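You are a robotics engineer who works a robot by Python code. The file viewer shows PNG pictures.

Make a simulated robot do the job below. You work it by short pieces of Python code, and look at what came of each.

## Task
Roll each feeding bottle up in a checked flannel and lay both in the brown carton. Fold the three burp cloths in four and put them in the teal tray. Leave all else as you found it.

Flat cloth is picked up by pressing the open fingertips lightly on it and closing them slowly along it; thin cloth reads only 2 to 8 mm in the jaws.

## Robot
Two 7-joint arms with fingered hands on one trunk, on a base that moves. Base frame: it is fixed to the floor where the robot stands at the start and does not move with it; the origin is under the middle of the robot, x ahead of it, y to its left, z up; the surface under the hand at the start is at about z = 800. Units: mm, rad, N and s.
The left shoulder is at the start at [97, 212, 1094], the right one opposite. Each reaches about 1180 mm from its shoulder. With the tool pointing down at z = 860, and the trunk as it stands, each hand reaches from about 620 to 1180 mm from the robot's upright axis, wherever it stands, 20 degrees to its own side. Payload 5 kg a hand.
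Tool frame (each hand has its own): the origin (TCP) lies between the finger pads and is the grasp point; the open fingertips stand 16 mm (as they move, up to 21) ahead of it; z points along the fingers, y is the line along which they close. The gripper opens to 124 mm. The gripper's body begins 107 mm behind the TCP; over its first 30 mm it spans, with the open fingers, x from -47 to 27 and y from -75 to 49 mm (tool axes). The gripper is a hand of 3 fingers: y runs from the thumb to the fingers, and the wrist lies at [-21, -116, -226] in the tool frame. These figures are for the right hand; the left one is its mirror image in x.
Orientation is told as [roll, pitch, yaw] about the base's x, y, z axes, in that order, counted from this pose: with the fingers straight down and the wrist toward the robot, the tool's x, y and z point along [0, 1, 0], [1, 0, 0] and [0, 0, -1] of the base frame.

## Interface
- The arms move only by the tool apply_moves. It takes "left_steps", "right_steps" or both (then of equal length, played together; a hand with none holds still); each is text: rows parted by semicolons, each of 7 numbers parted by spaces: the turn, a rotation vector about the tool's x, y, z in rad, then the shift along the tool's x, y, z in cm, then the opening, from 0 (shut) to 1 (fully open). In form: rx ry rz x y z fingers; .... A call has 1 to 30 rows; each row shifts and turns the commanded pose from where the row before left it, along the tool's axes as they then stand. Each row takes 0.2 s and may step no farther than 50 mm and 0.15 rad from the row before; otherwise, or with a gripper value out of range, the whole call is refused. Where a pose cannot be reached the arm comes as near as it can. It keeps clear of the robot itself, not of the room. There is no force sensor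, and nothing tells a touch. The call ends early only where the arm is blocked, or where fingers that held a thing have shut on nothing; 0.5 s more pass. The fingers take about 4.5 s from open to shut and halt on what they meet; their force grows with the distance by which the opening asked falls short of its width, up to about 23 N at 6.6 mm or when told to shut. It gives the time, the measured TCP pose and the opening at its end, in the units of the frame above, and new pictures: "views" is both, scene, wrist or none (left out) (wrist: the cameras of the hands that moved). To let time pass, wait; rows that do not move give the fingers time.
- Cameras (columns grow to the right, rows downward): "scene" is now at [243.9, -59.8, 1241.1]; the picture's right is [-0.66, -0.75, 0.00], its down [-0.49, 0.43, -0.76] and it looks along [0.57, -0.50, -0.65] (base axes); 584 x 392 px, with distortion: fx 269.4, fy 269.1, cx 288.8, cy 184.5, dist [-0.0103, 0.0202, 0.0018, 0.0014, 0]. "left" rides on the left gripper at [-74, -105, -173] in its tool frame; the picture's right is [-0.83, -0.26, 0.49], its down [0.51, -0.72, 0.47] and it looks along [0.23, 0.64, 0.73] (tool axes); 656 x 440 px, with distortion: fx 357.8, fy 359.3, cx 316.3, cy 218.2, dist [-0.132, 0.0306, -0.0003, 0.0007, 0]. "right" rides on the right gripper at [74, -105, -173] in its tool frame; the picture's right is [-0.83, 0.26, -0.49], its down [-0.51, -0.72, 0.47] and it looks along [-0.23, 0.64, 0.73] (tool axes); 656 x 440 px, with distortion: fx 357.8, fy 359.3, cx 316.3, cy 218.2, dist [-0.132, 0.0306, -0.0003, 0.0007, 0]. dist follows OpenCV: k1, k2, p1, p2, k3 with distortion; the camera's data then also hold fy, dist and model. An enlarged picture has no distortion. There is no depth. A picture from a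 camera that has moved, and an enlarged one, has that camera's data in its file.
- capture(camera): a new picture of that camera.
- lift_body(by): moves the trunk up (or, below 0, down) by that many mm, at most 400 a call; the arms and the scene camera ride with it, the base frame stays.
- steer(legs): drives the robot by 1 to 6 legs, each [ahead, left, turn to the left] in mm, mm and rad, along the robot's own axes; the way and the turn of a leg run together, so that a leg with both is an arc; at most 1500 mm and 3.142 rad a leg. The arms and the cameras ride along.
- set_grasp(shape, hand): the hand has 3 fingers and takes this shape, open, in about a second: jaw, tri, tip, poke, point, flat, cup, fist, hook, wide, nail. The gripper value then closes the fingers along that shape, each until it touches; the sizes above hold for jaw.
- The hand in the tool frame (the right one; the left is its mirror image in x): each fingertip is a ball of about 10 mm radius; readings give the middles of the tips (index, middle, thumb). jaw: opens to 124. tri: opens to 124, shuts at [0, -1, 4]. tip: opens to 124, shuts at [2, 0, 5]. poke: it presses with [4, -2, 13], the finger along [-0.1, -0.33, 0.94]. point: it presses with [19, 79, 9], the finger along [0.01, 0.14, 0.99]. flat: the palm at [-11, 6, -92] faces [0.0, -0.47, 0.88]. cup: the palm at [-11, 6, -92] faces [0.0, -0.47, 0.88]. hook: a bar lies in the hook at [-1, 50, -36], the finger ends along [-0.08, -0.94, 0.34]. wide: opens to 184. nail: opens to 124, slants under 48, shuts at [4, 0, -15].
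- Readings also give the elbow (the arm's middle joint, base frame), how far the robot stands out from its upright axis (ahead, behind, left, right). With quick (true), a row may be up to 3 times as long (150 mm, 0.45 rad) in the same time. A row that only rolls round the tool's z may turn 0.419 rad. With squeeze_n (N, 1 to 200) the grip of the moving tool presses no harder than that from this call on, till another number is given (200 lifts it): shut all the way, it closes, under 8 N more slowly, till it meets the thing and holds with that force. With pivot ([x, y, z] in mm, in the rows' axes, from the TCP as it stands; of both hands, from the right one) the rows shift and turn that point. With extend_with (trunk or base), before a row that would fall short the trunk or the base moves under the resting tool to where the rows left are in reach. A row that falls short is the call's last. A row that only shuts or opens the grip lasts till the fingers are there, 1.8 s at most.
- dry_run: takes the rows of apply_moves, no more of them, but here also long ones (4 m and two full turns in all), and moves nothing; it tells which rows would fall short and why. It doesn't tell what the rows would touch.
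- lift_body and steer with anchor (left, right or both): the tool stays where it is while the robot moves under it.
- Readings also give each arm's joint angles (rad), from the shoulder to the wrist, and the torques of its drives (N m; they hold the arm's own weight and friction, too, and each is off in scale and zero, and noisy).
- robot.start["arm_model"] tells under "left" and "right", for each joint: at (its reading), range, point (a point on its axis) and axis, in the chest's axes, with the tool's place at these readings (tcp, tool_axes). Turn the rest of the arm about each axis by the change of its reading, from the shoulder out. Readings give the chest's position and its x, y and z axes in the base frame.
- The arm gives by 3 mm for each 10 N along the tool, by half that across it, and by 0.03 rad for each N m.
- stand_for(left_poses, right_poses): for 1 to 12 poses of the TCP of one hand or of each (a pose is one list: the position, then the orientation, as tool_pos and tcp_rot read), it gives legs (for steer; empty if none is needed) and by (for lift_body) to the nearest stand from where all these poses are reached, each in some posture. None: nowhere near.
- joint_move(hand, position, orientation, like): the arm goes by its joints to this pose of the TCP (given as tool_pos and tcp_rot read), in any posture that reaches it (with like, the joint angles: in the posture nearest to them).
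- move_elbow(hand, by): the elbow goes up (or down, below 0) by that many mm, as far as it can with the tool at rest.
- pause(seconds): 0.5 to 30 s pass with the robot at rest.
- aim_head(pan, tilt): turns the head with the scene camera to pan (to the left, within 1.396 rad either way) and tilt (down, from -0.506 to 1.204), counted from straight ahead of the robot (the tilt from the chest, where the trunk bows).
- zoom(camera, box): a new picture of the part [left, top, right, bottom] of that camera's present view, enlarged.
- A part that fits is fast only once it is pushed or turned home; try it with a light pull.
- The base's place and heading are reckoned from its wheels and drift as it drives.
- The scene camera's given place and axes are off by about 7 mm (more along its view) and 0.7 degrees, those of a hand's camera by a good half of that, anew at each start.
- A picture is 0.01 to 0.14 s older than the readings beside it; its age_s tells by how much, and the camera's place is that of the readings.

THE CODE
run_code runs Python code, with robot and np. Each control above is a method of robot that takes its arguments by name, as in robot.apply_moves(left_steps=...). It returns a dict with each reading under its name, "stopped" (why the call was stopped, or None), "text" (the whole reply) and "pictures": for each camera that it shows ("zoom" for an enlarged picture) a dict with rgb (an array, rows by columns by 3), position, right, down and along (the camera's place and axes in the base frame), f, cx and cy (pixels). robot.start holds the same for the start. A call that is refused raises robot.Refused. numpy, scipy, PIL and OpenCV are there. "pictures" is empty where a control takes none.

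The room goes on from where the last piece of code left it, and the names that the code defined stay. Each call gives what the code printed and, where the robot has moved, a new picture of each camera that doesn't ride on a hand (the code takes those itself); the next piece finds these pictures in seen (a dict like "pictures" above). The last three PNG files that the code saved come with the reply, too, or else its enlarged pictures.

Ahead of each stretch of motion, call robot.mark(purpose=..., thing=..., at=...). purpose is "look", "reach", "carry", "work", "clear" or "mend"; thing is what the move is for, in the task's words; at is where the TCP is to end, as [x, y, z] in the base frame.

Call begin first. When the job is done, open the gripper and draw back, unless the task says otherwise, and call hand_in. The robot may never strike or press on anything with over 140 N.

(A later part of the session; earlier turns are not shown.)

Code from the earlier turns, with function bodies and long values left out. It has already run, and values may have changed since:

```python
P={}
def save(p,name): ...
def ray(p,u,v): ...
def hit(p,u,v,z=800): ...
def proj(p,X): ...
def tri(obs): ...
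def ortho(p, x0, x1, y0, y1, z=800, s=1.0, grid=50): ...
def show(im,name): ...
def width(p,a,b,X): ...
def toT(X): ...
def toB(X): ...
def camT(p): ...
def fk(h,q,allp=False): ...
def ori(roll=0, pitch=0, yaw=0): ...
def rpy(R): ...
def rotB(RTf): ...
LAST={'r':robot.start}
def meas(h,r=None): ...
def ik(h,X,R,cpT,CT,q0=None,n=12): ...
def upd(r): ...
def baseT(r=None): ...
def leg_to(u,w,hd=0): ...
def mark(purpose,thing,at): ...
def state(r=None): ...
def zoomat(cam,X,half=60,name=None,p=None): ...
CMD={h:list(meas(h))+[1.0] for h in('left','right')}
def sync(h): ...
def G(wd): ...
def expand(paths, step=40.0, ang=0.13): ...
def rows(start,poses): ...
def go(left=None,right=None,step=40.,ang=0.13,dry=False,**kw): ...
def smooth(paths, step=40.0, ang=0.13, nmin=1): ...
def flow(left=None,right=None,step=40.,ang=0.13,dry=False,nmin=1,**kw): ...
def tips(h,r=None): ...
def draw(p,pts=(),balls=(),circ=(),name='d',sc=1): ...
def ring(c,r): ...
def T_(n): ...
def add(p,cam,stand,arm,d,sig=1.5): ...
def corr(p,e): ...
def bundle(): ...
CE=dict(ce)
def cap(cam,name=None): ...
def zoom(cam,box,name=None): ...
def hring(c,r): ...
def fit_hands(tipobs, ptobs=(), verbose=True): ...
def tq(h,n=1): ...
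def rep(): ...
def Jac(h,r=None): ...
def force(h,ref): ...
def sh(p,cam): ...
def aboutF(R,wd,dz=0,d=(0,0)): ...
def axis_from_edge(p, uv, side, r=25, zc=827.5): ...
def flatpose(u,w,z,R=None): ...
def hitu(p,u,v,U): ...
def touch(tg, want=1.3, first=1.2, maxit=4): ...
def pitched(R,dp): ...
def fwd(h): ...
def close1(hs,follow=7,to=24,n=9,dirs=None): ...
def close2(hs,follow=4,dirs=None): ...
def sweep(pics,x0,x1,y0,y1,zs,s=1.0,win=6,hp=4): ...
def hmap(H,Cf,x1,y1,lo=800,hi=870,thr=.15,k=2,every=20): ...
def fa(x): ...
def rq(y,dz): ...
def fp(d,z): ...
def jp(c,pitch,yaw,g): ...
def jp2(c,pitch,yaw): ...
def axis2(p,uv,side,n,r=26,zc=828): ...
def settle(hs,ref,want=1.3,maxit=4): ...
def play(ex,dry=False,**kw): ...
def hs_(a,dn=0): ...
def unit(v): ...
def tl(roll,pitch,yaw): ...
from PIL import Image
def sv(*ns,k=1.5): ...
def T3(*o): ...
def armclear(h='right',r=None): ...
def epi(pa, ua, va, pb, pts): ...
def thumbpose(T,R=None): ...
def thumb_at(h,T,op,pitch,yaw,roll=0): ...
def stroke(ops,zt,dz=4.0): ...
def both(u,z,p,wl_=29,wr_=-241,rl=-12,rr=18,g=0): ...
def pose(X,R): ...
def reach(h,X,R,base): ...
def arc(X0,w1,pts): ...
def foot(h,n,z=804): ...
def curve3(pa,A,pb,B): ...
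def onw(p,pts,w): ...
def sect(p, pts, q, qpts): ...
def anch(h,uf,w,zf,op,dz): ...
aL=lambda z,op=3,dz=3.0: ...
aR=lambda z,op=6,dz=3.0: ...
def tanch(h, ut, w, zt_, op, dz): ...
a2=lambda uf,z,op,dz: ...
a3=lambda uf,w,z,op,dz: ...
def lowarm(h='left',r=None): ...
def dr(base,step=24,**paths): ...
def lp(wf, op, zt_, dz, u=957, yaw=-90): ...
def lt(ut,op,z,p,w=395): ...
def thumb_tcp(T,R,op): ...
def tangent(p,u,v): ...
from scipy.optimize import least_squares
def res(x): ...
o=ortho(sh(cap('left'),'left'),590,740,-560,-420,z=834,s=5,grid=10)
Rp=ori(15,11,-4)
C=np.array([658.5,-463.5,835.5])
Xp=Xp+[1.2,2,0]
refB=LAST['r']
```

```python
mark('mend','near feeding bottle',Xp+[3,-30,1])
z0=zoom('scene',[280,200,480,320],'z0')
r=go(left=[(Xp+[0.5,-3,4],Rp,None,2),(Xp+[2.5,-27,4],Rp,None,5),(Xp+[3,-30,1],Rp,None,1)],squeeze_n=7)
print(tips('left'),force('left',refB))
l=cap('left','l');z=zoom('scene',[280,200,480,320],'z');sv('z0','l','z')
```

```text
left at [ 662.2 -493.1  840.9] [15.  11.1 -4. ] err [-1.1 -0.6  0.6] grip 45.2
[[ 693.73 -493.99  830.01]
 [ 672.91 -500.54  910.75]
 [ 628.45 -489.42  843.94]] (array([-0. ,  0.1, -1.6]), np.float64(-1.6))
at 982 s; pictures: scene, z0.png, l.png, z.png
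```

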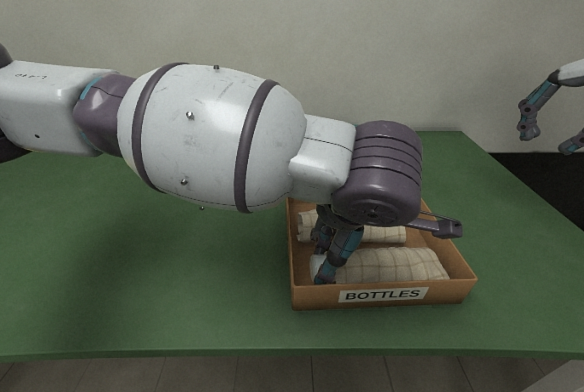

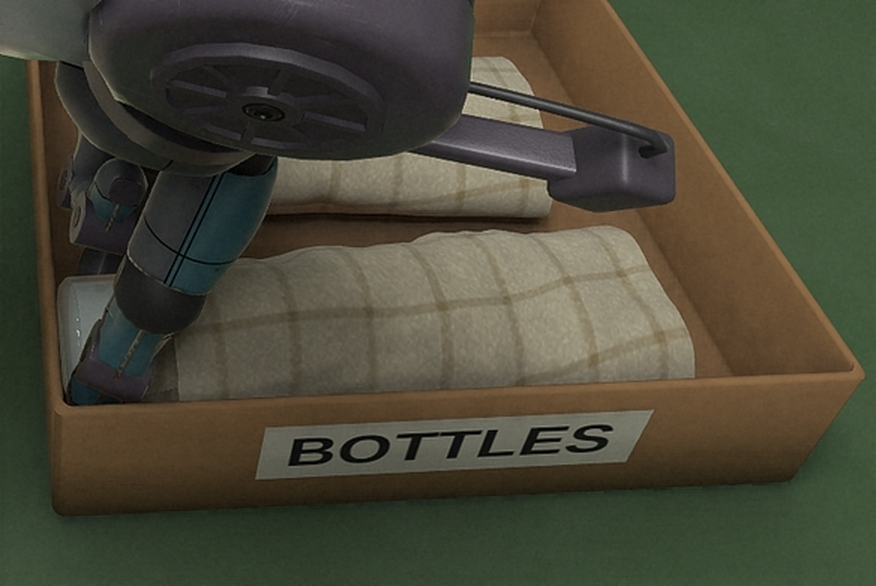

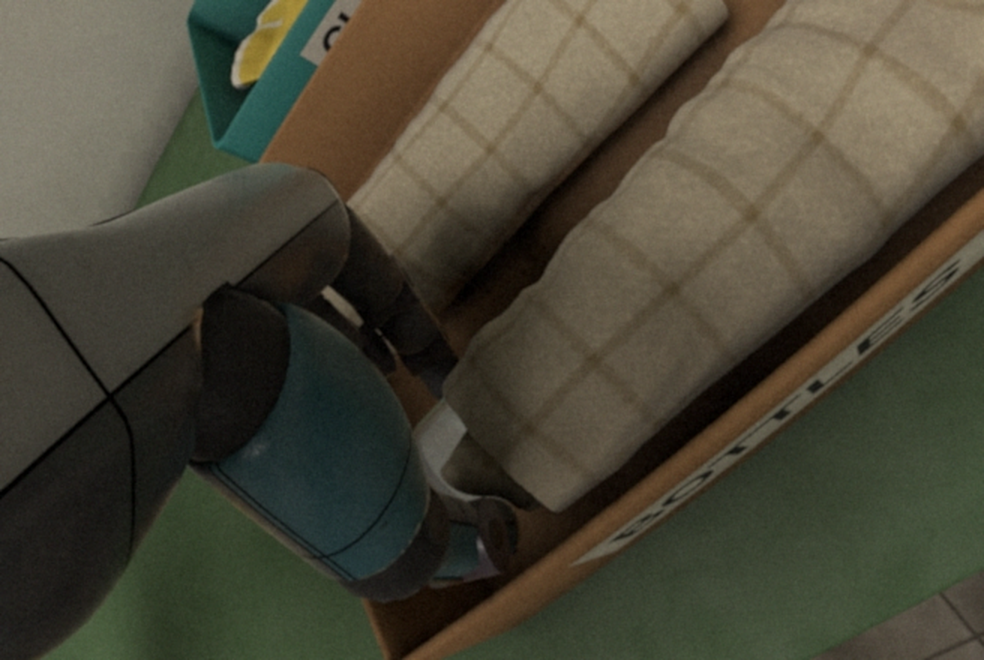

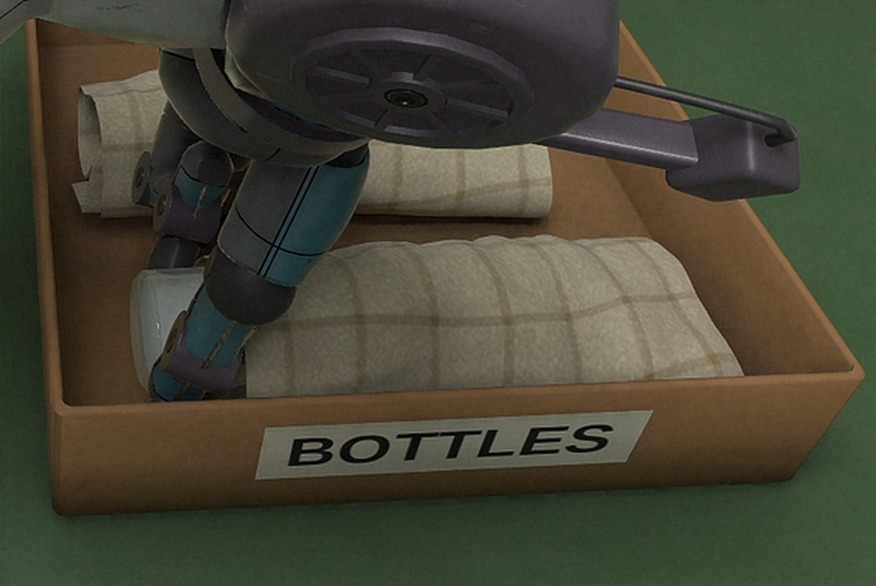

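```python
X=CMD['left'][0].copy()
mark('clear','near feeding bottle',X+[0,5,60])
r=go(left=[(X+[0,0,-0.5],Rp,G(56),3)],squeeze_n=10)
Rb=ori(0,-15,-90)
Xb=thumb_tcp([661,-463,895],Rb,105)
mark('reach','near feeding bottle',Xb)
r=flow(left=[(X+[0,2,30],Rp,G(57)),([662,-490,915],ori(8,4,-20),G(70)),([661,-512,928],ori(0,-8,-65),G(92)),(Xb,Rb,G(105))],step=20,ang=0.13,squeeze_n=10)
print(tips('left'),armclear('left'),lowarm('left'))
l=cap('left','l');z=zoom('scene',[280,200,480,320],'z');sv('l','z')
```

```text
left at [ 662.1 -493.1  840. ] [15. 11. -4.] err [-1.3 -0.5  0.2] grip 56.5
left at [ 660.8 -522.7  914.9] [  0.  -15.3 -89.9] err [-0.2  0.2  0.8] grip 105.0
[[ 661.35 -584.13  926.1 ]
 [ 672.64 -504.07  968.59]
 [ 660.48 -463.15  894.25]] ([170, 294], array([ 569.,   76., 1074.]), array([ 682., -351., 1102.])) (191, array([ 569.,   76., 1074.]))
at 986 s; pictures: scene, z.png, l.png, z.png
```

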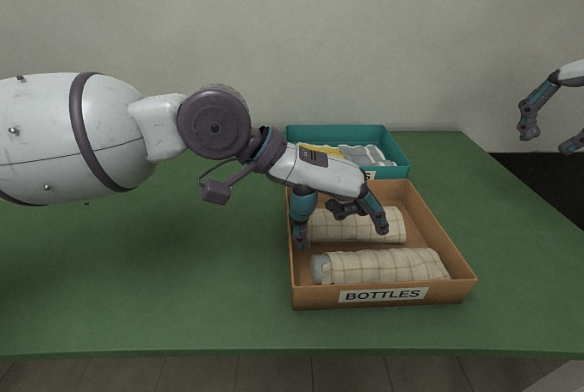

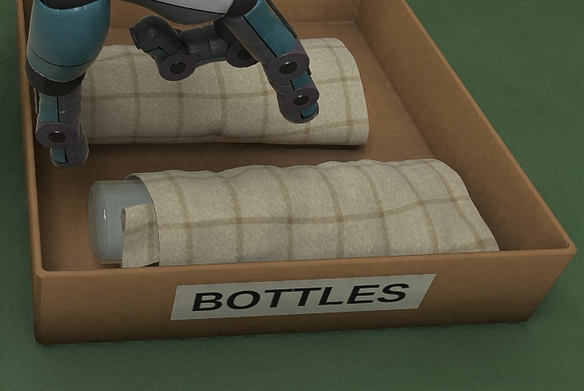

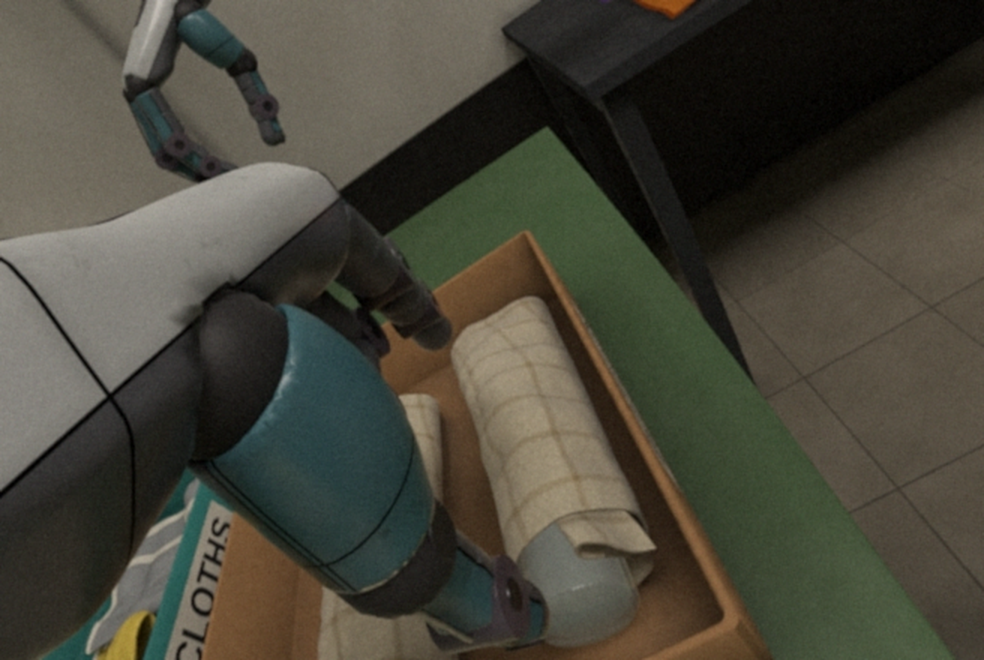

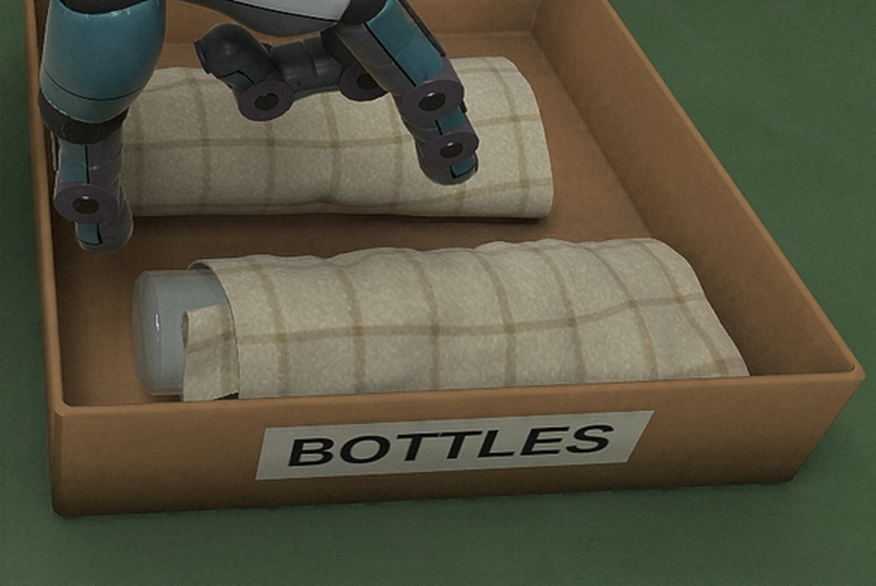

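```python
zs=P['z'];lf=sh(P['l'],'left')
rays=[tangent(zs,160,270),tangent(zs,170,394),tangent(lf,519,560),tangent(lf,632,580)]
def res(x):
    c=np.array([x[0],-485,x[1]]);d=np.array([-0.02,-1,0]);d/=np.linalg.norm(d)
    return [abs(np.dot(o-c,np.cross(r,d))/np.linalg.norm(np.cross(r,d)))-24 for o,r in rays]
s=least_squares(res,[660,834]);print(s.x,s.fun)
print('base',hit(zs,133/1.5,300/1.5,834),hit(zs,141/1.5,372/1.5,834))
print('outer edge',hit(zs,232/1.5,310/1.5,864),hit(zs,188/1.5,267/1.5,842),'right end',hit(zs,660/1.5,240/1.5,850),hit(zs,705/1.5,298/1.5,858),hit(zs,748/1.5,374/1.5,835))
print('wall right',hit(zs,848/1.5,370/1.5,869),hit(zs,620/1.5,20/1.5,869))
```

```text
[659.59 834.8 ] [ 0.22 -0.5  -1.32 -0.63]
base [ 675.79 -478.52  834.  ] [ 641.82 -479.03  834.  ]
outer edge [ 648.17 -512.71  864.  ] [ 686.06 -501.93  842.  ] right end [ 691.05 -700.02  850.  ] [ 655.71 -699.81  858.  ] [ 637.07 -715.91  835.  ]
wall right [ 615.85 -729.15  869.  ] [ 811.54 -726.6   869.  ]
at 986 s; pictures: none, as the robot has not moved
```

```python
Rb=ori(0,-22,-90);op=118
refB=LAST['r']
mark('mend','near feeding bottle',thumb_tcp([657,-489,836],Rb,op))
r=flow(left=[(thumb_tcp([657.5,-464.5,868],ori(0,-19,-90),112),ori(0,-19,-90),G(112)),(thumb_tcp([657.5,-465.5,838],Rb,op),Rb,G(op))],step=12,squeeze_n=10)
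print(tips('left'),force('left',refB),lowarm('left'))
z0=zoom('scene',[280,200,480,320],'z0');refB=LAST['r']
r=go(left=[(thumb_tcp([657,-489,836],Rb,op),Rb,G(op),6)],squeeze_n=10)
print(tips('left'),force('left',refB),lowarm('left'))
l=cap('left','l');z=zoom('scene',[280,200,480,320],'z');sv('z0','l','z')
```

```text
left at [ 656.6 -528.8  866.6] [ -0.2 -21.8 -89.8] err [-0.9 -0.2 -0.1] grip 113.1
[[ 656.84 -594.16  888.6 ]
 [ 668.61 -504.11  917.79]
 [ 656.9  -465.02  837.73]] (array([ 1.5, -1.2, -1. ]), np.float64(-0.0)) (137, array([ 554.,   88., 1028.]))
left at [ 656.4 -552.   864.3] [ -0.2 -21.7 -89.7] err [-0.6  0.  -0.4] grip 109.9
[[ 657.67 -616.82  886.13]
 [ 668.36 -527.45  915.54]
 [ 654.61 -487.95  835.67]] (array([-0.6,  1.8,  1. ]), np.float64(-0.1)) (135, array([ 569.,   69., 1026.]))
at 991 s; pictures: scene, z0.png, l.png, z.png
```

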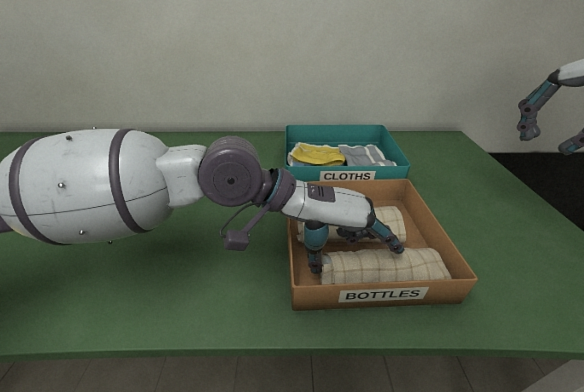

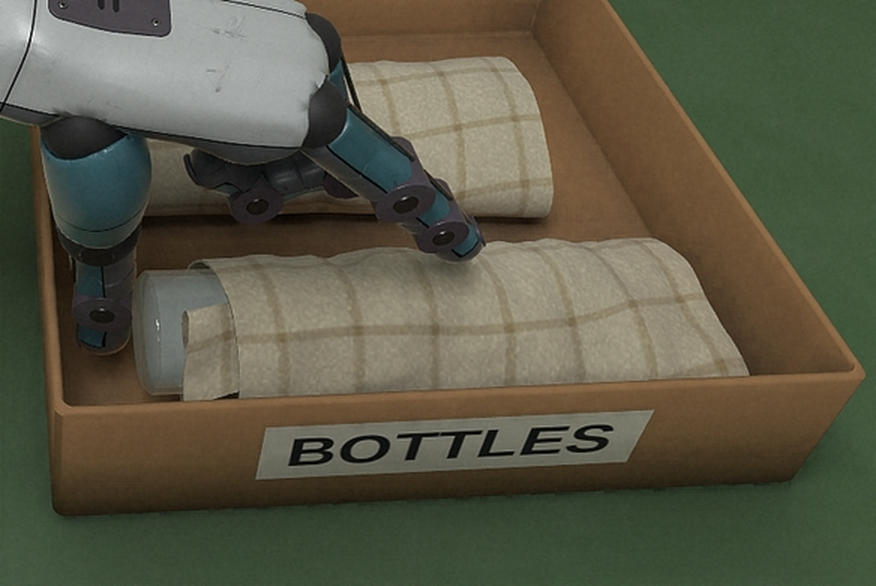

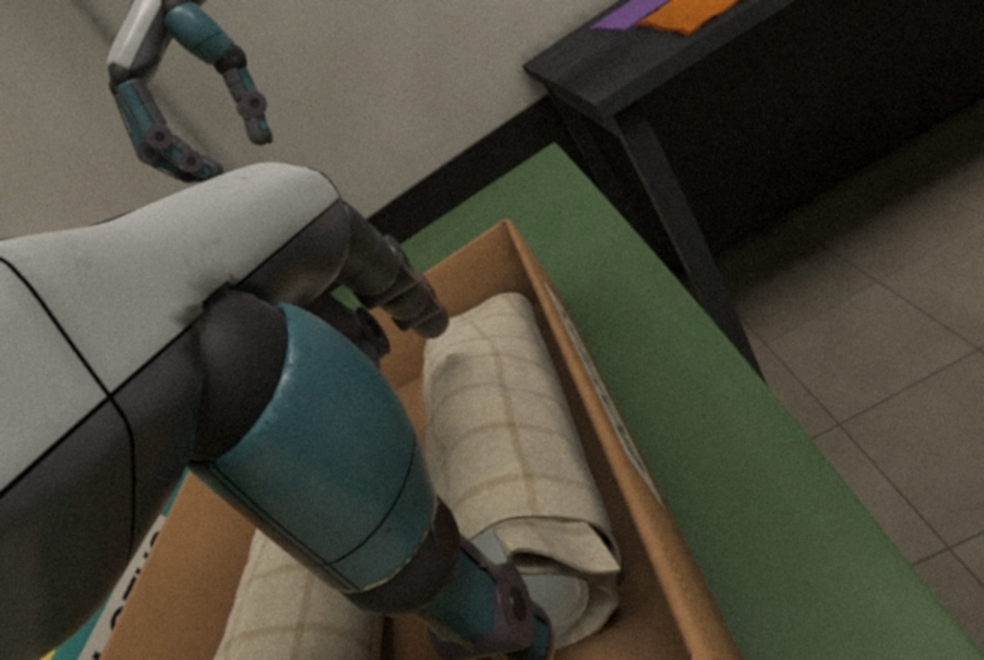

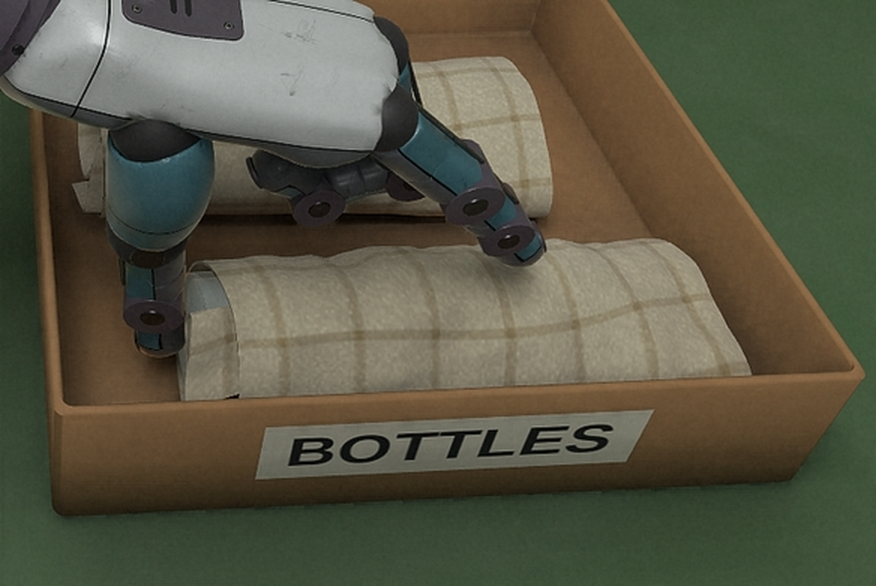

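```python
print(list(P.keys()))
import glob,os
print(sorted([(round(os.path.getmtime(f))%100000,f) for f in glob.glob('/tmp/*.png')])[:30])
```

```text
['s0', 'z1', 'z2', 's1', 'left0', 'right0', 'z3', 'zb1', 's2', 'z4', 'z5', 'z6', 'zl', 'zr', 'zr2', 's3', 'l1', 'zs', 'zl2', 'zs2', 'r1', 'za', 'zb', 'zc', 'zd', 'ze', 'ns', 'nl', 'nr', 'l2', 'r2', 's', 'l', 'r', 'z', 'lz', 'rz', 'rr', 'z0']
[(43544, '/tmp/ns.png'), (49749, '/tmp/o1.png'), (52357, '/tmp/nl.png'), (52358, '/tmp/nr.png'), (52840, '/tmp/s0.png'), (52855, '/tmp/s1.png'), (52856, '/tmp/l1.png'), (52891, '/tmp/s2.png'), (52893, '/tmp/r2.png'), (54194, '/tmp/ze.png'), (55961, '/tmp/zd.png'), (56548, '/tmp/zc.png'), (56647, '/tmp/za.png'), (56647, '/tmp/zb.png'), (56691, '/tmp/s.png'), (56777, '/tmp/r.png'), (57266, '/tmp/rz.png'), (57282, '/tmp/l2.png'), (57283, '/tmp/o2.png'), (57302, '/tmp/z2.png'), (57303, '/tmp/rr.png'), (57679, '/tmp/o.png'), (57731, '/tmp/lz.png'), (57848, '/tmp/l.png'), (57848, '/tmp/z0.png'), (57849, '/tmp/z.png')]
at 991 s; pictures: none, as the robot has not moved
```

```python
ims=[Image.fromarray(P[n]['rgb']).resize((584,392)) for n in ('s0','z1','z2','z3','zb1','z4')]
M=Image.new('RGB',(584*3,392*2))
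for i,im in enumerate(ims): M.paste(im,((i%3)*584,(i//3)*392))
M.save('/tmp/M.png')
for n in ('s0','z1','z2','z3','zb1','z4'): print(n,np.round(P[n]['position']),np.round(P[n]['along'],2))
```

```text
s0 [ 368. -435. 1247.] [ 0.8  -0.01 -0.6 ]
z1 [ 244.  -60. 1241.] [ 0.57 -0.5  -0.65]
z2 [ 369. -435. 1243.] [ 0.8  -0.01 -0.6 ]
z3 [ 272.   10. 1256.] [ 0.85  0.09 -0.52]
zb1 [ 186. -174. 1247.] [ 0.8 -0.  -0.6]
z4 [ 220.  -86. 1256.] [ 0.39 -0.76 -0.52]
at 991 s; pictures: M.png
```

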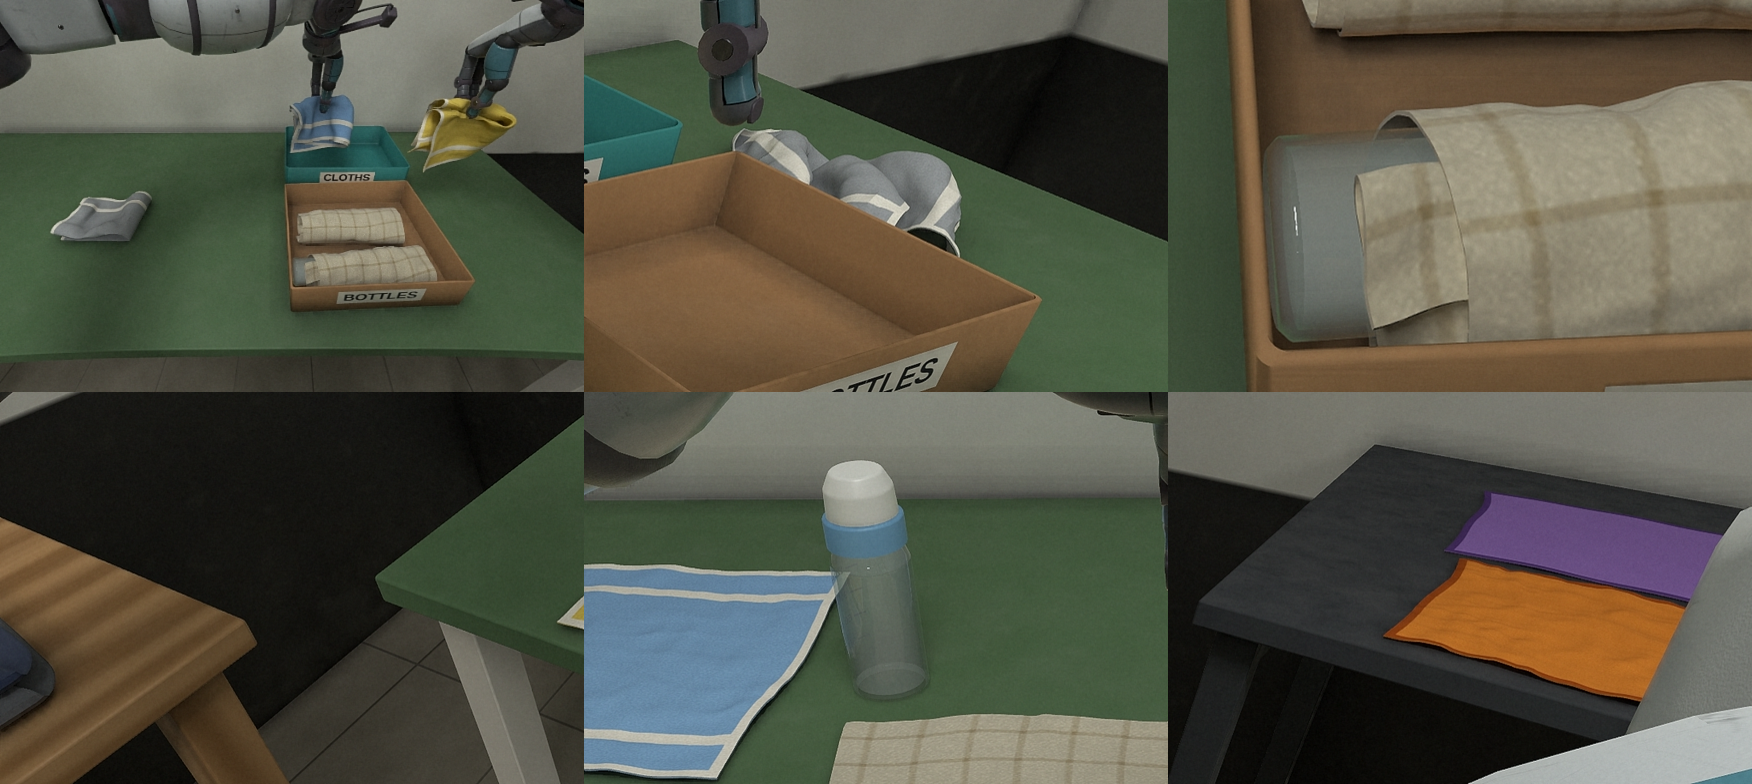

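```python
p=P['zb1'];sx=p['rgb'].shape[1]/584;sy=p['rgb'].shape[0]/392
B=hit(p,(892-584)*sx,(680-392)*sy,803);print(B)
o,r_=ray(p,(857-584)*sx,(470-392)*sy);t=np.dot(B[:2]-o[:2],r_[:2])/np.dot(r_[:2],r_[:2]);print(o+t*r_, (o+t*r_)[2]-803)
```

```text
[987.35  50.99 803.  ]
[987.51  50.4  940.96] 137.95968303712527
at 991 s; pictures: none, as the robot has not moved
```

```python
Ra=ori(0,-28,-90);Rb=ori(0,-35,-90)
Wp=[(thumb_tcp([657,-497,833],Ra,96),Ra,G(96),4),(thumb_tcp([657,-509,830],Rb,76),Rb,G(76),5),(thumb_tcp([656.5,-520,829],Rb,76),Rb,G(76),3)]
mark('mend','near feeding bottle',Wp[-1][0])
r=go(left=Wp[:2],squeeze_n=10)
print(tips('left'),force('left',refB),lowarm('left'),armclear('left'))
z=zoom('scene',[280,200,480,320],'z');l=cap('left','l');sv('l','z')
```

```text
left at [ 656.9 -547.   860.8] [  0.  -34.8 -89.8] err [-0.1 -0.1  0.6] grip 88.2
[[ 656.24 -588.14  883.86]
 [ 669.67 -510.83  904.83]
 [ 657.54 -500.99  823.34]] (array([ 1.9, -1.2, -0.6]), np.float64(0.4)) (79, array([530.,  94., 968.])) ([81, 244], array([530.,  94., 968.]), array([ 677., -323.,  980.]))
at 995 s; pictures: scene, l.png, l.png, z.png
```

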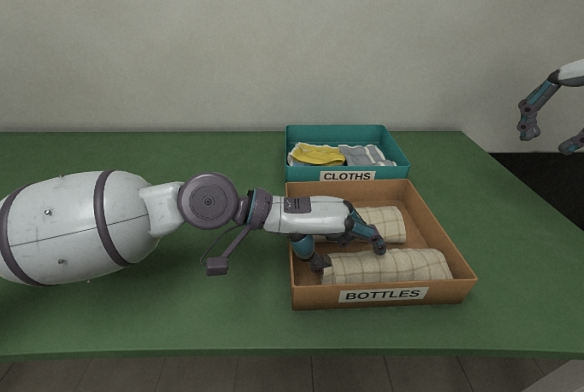

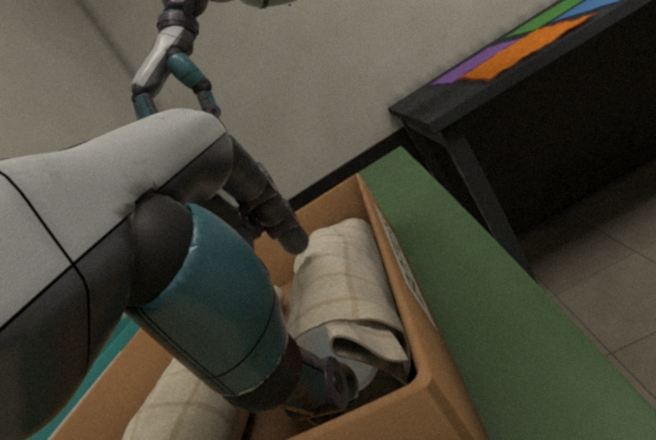

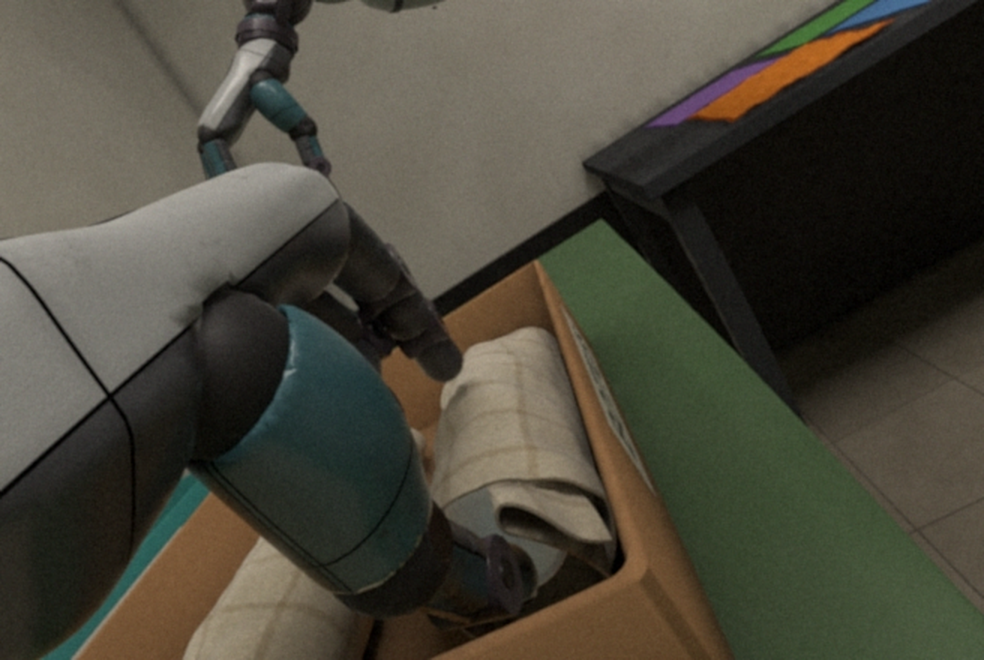

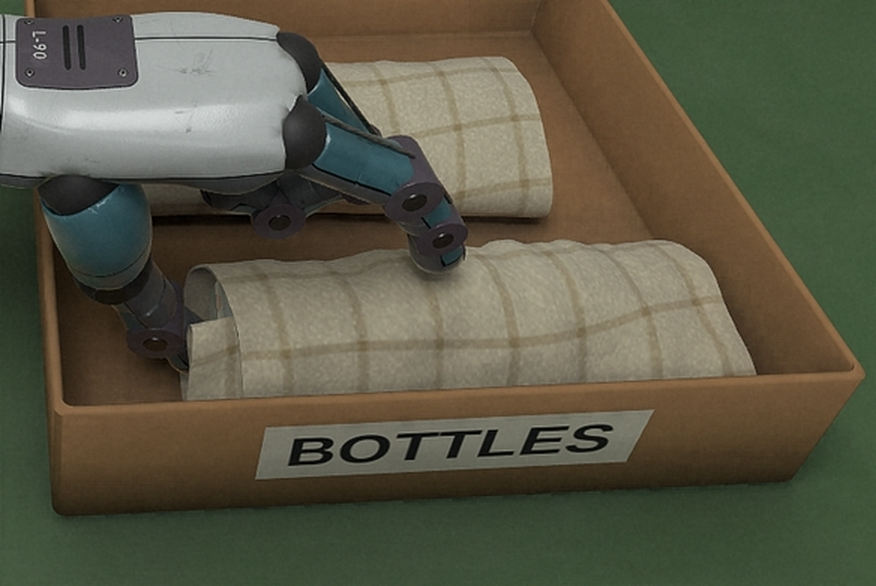

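```python
X=CMD['left'][0].copy()
mark('mend','near feeding bottle',X+[-0.5,-19,6])
r=go(left=[(X+[-0.3,-6,5],Rb,None,2),(X+[-0.5,-19,6],Rb,None,4)],squeeze_n=10)
print(tips('left'),force('left',refB),lowarm('left'),armclear('left'))
z=zoom('scene',[280,200,480,320],'z');l=zoom('left',[240,200,480,440],'l');sv('l','z')
```

```text
left at [ 656.1 -566.5  865.7] [ -0.  -34.7 -89.8] err [-0.4 -0.6 -0.5] grip 73.7
[[ 655.4  -607.62  888.71]
 [ 668.83 -530.33  909.77]
 [ 655.82 -527.68  834.65]] (array([ 1.2,  0. , -0.6]), np.float64(-0.3)) (84, array([545.,  80., 972.])) ([73, 240], array([545.,  80., 972.]), array([ 676., -342.,  985.]))
at 997 s; pictures: scene, l.png, l.png, z.png
```

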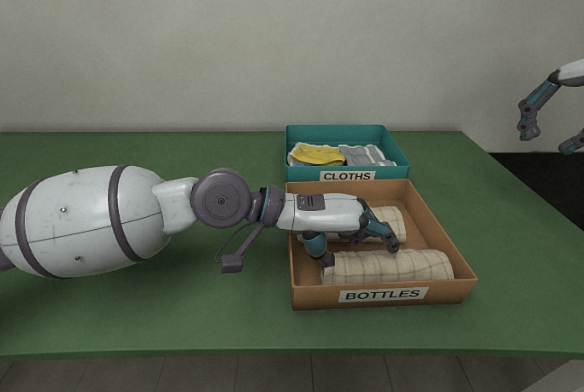

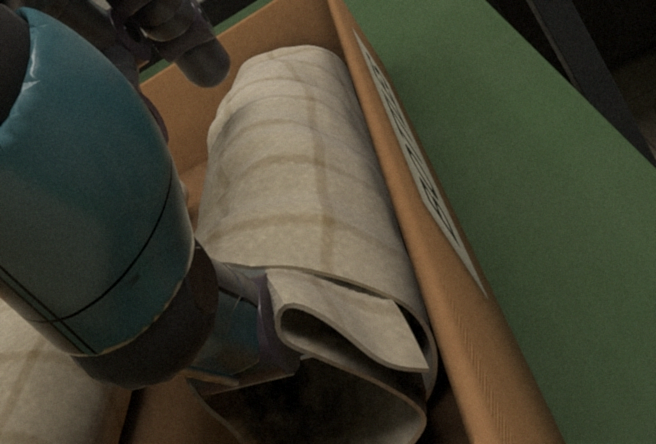

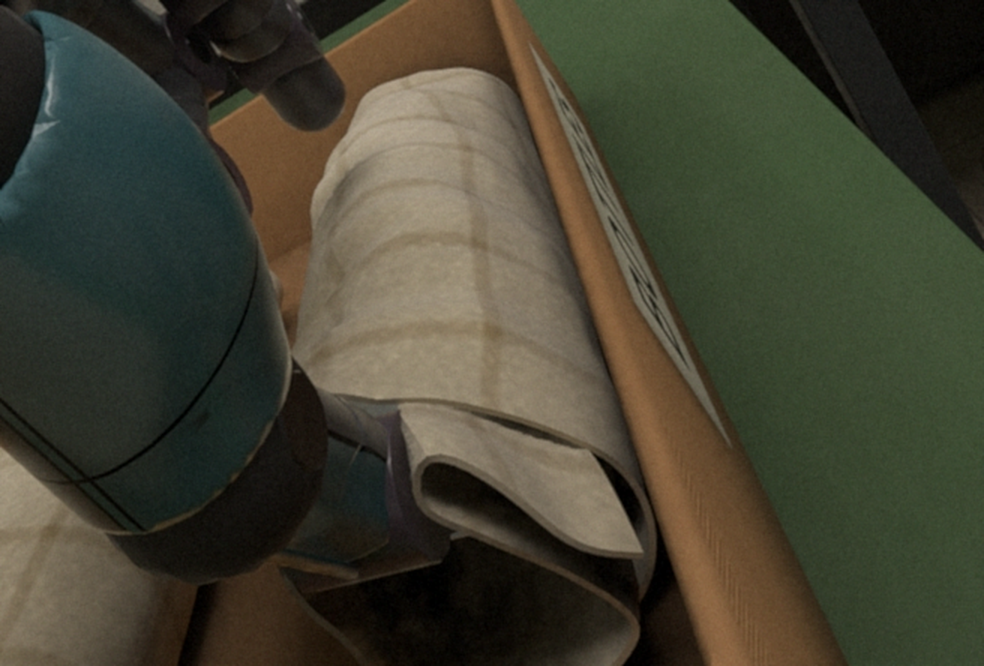

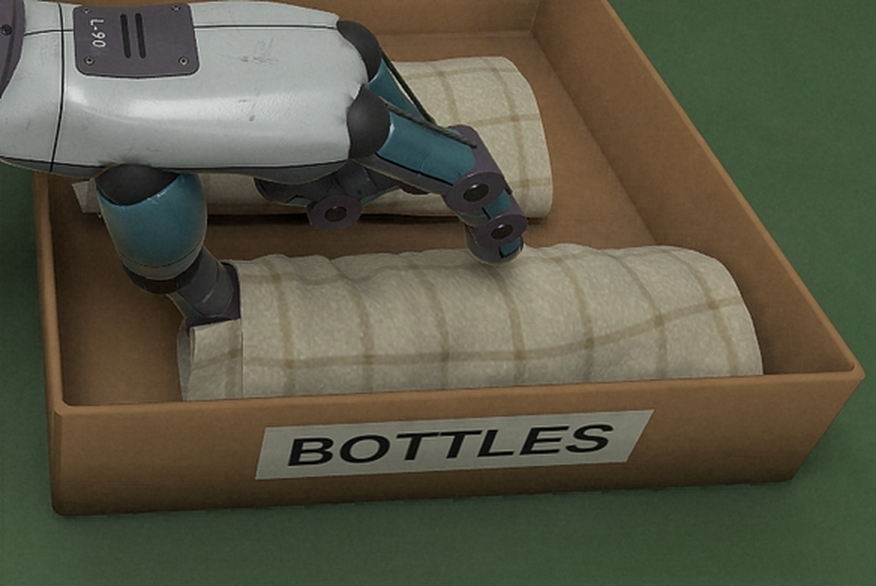

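```python
X=CMD['left'][0].copy();g=CMD['left'][2]
T0=tips('left')[2];loc=Rb.T@(T0-meas('left')[0])
def tt(T,R): return np.array(T,float)-R@loc
R1=ori(0,-33,-90);R2=ori(0,-25,-90);R3=ori(0,-18,-88)
mark('clear','near feeding bottle',tt([660,-455,930],R3))
r=flow(left=[(tt([656.5,-503,834],R1),R1,g),(tt([657,-480,845],R2),R2,g),(tt([658,-470,885],R3),R3,g),(tt([660,-455,930],R3),R3,g)],step=13,ang=0.08,squeeze_n=10)
print(tips('left'),lowarm('left'),armclear('left'))
z=zoom('scene',[275,170,490,320],'z');l=cap('left','l');sv('l','z')
```

```text
left at [ 659.9 -501.9  948.8] [  0.2 -18.1 -88.1] err [-1.9 -0.7  0.5] grip 76.8
[[ 660.69 -547.84  959.1 ]
 [ 671.92 -479.42 1001.39]
 [ 658.16 -457.33  930.02]] (205, array([ 548.,  101., 1082.])) ([205, 324], array([ 548.,  101., 1082.]), array([ 674., -321., 1128.]))
at 999 s; pictures: scene, l.png, l.png, z.png
```

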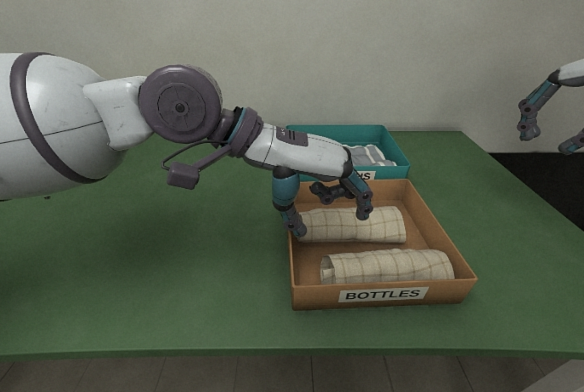

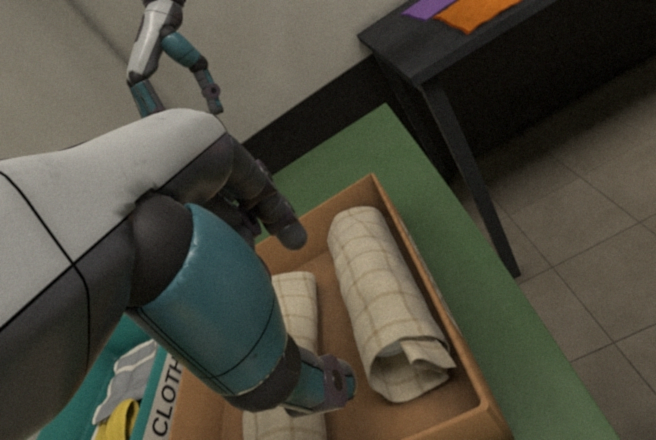

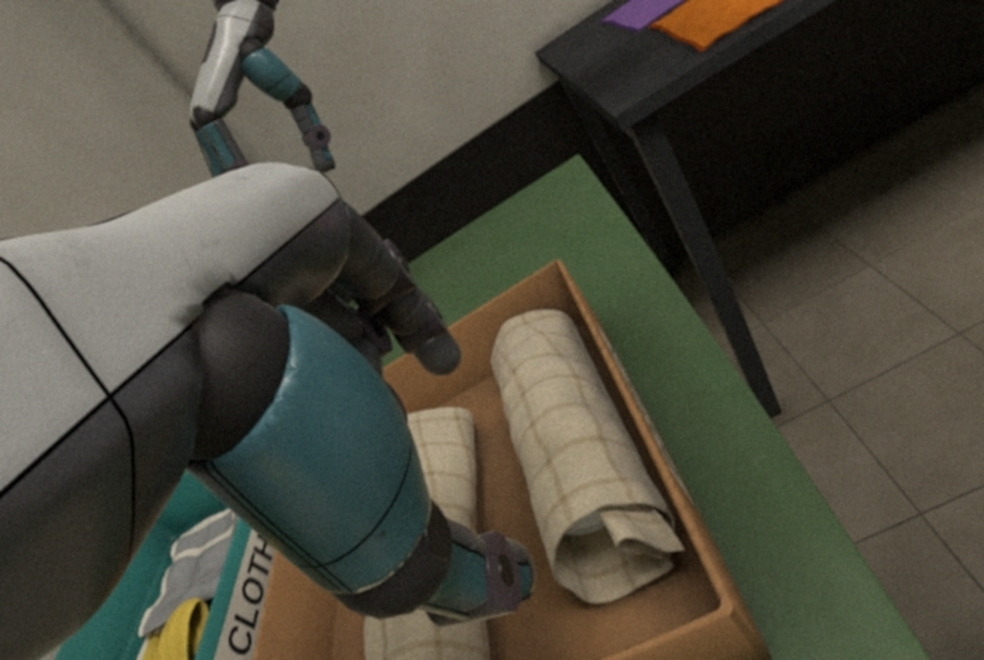

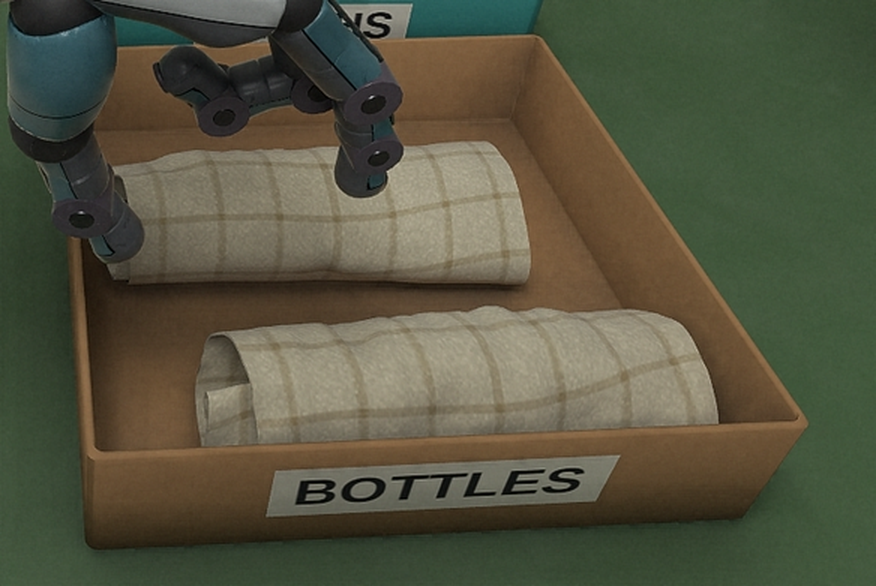

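```python
l=zoom('left',[345,300,485,420],'l');rz=zoom('right',[0,130,170,270],'rz');sv('l','rz')
```

```text
at 999 s; pictures: rz.png, l.png, rz.png
```

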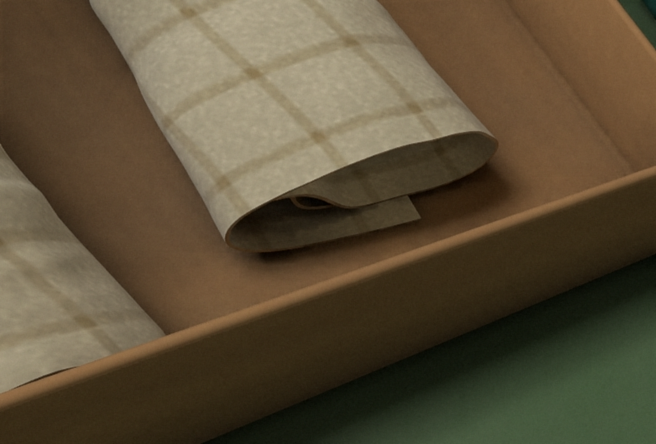

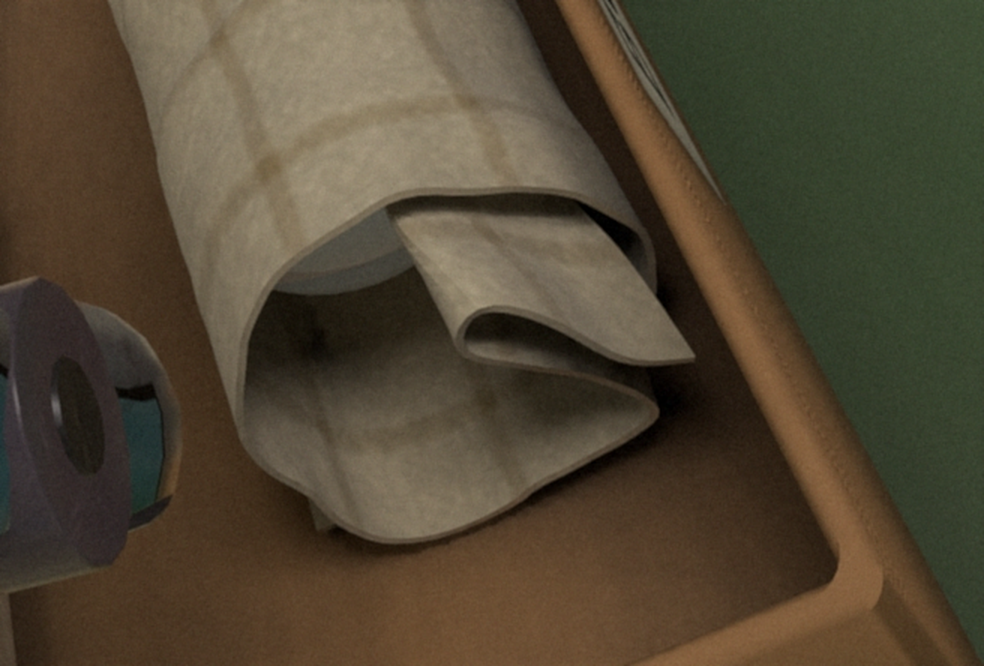

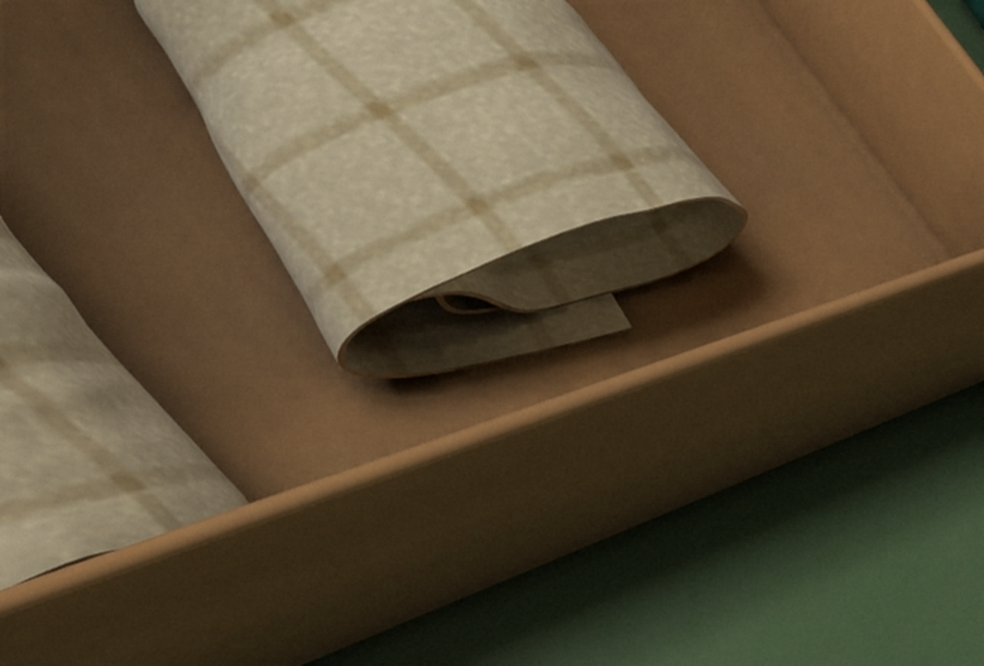

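```python
mark('clear','hands',[690,-190,1050])
r=flow(left=[([668,-400,1010],ori(0,-15,-72),G(105)),([690,-190,1050],ori(0,-12,-35),1.0)],right=[([765,-910,1035],ori(0,-6,30),G(80)),([700,-930,1060],ori(0,-12,30),1.0)],step=26,ang=0.10,squeeze_n=20)
state()
z=zoom('scene',[265,100,425,207],'z');z2=zoom('scene',[275,170,490,320],'z2');rr=cap('right','rr');sv('z','z2','rr')
```

```text
left at [ 688.6 -190.2 1050.5] [ -0.  -11.9 -35.2] err [-1.4 -0.2  0.5] grip 114.0
right at [ 699.8 -930.6 1060.1] [  0.1 -11.9  29.9] err [-0.2 -0.6  0.1] grip 116.0
left [ 688.6 -190.2 1050.5] [ -0.  -11.9 -35.2] grip 114.0 tip q [ 2.37  1.45 -1.35  2.34  1.58 -1.03  0.37] elbow [ 295.  242. 1120.]
right [ 699.8 -930.6 1060.1] [  0.1 -11.9  29.9] grip 116.0 jaw q [ 2.54  1.68 -1.52  2.    1.87 -1.1  -0.2 ] elbow [  173. -1130.  1092.]
t 1002.7 base (array([  95.36, -439.44]), np.float64(-0.01440283898945166)) chest [ 179. -438. 1107.]
at 1005 s; pictures: scene, z.png, z2.png, rr.png
```

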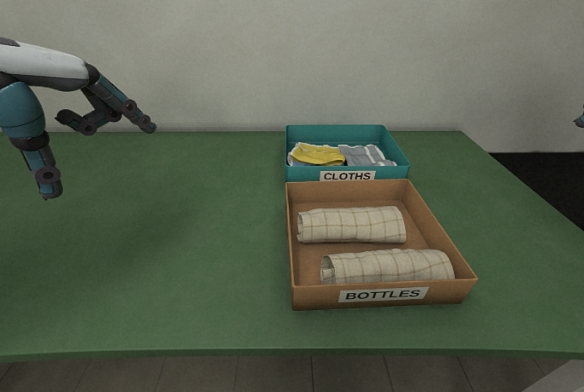

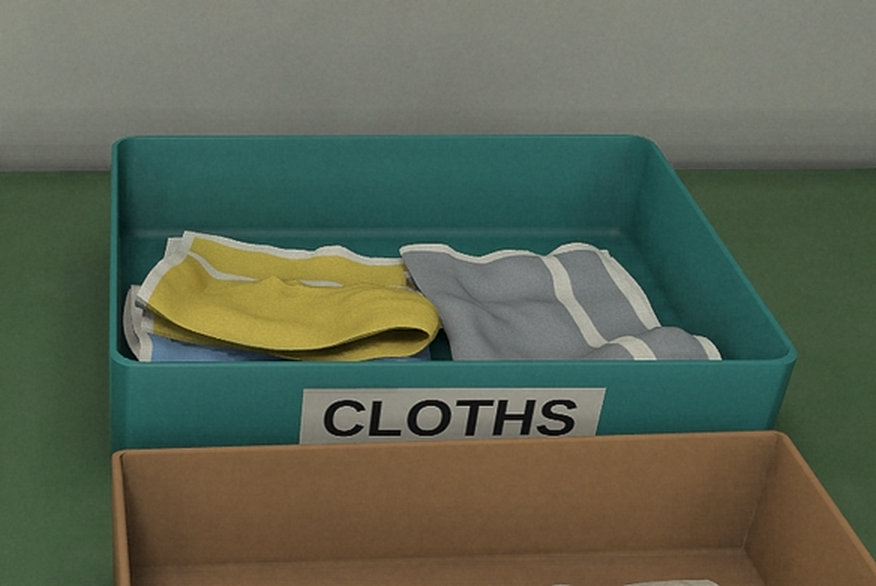

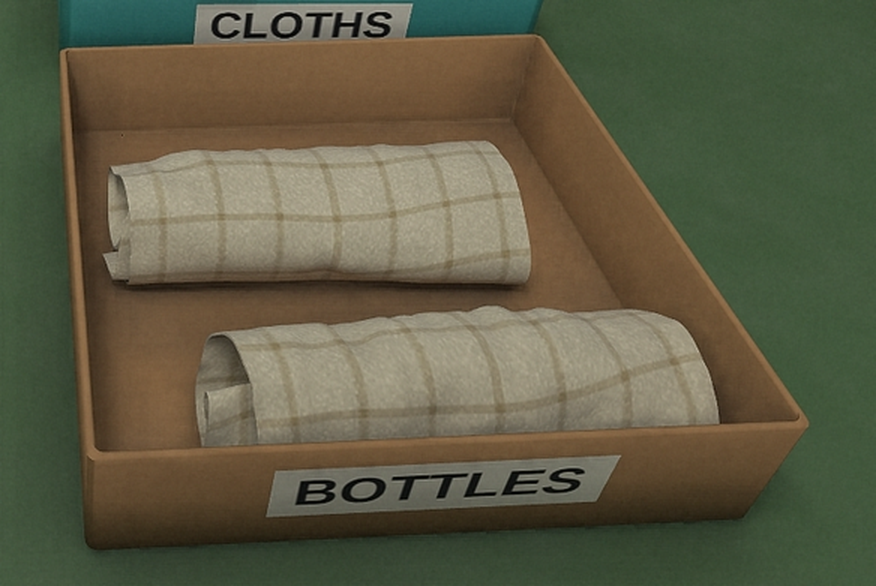

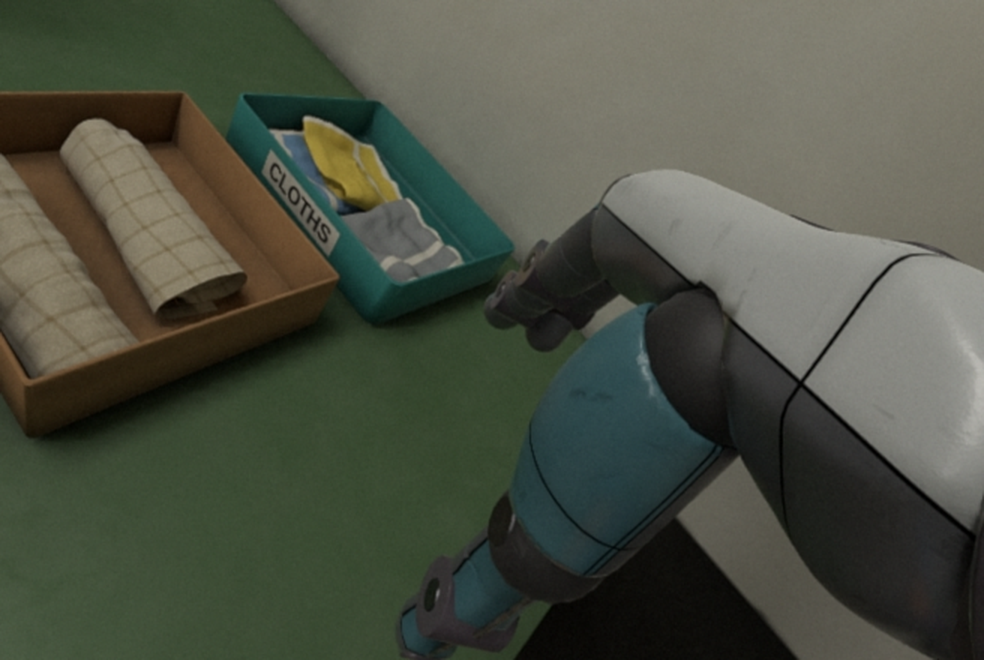

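```python
s0=corr(camT(robot.start['pictures']['scene']),CE['scene']);s1=cap('scene')
a=ortho(s0,560,1230,-800,-380,z=870,s=1.2);b=ortho(s1,560,1230,-800,-380,z=870,s=1.2)
Image.fromarray(np.hstack([a,b])).save('/tmp/cmp.png')
l=cap('left','l');sv('l')
```

```text
at 1008 s; pictures: cmp.png, l.png, l.png
```

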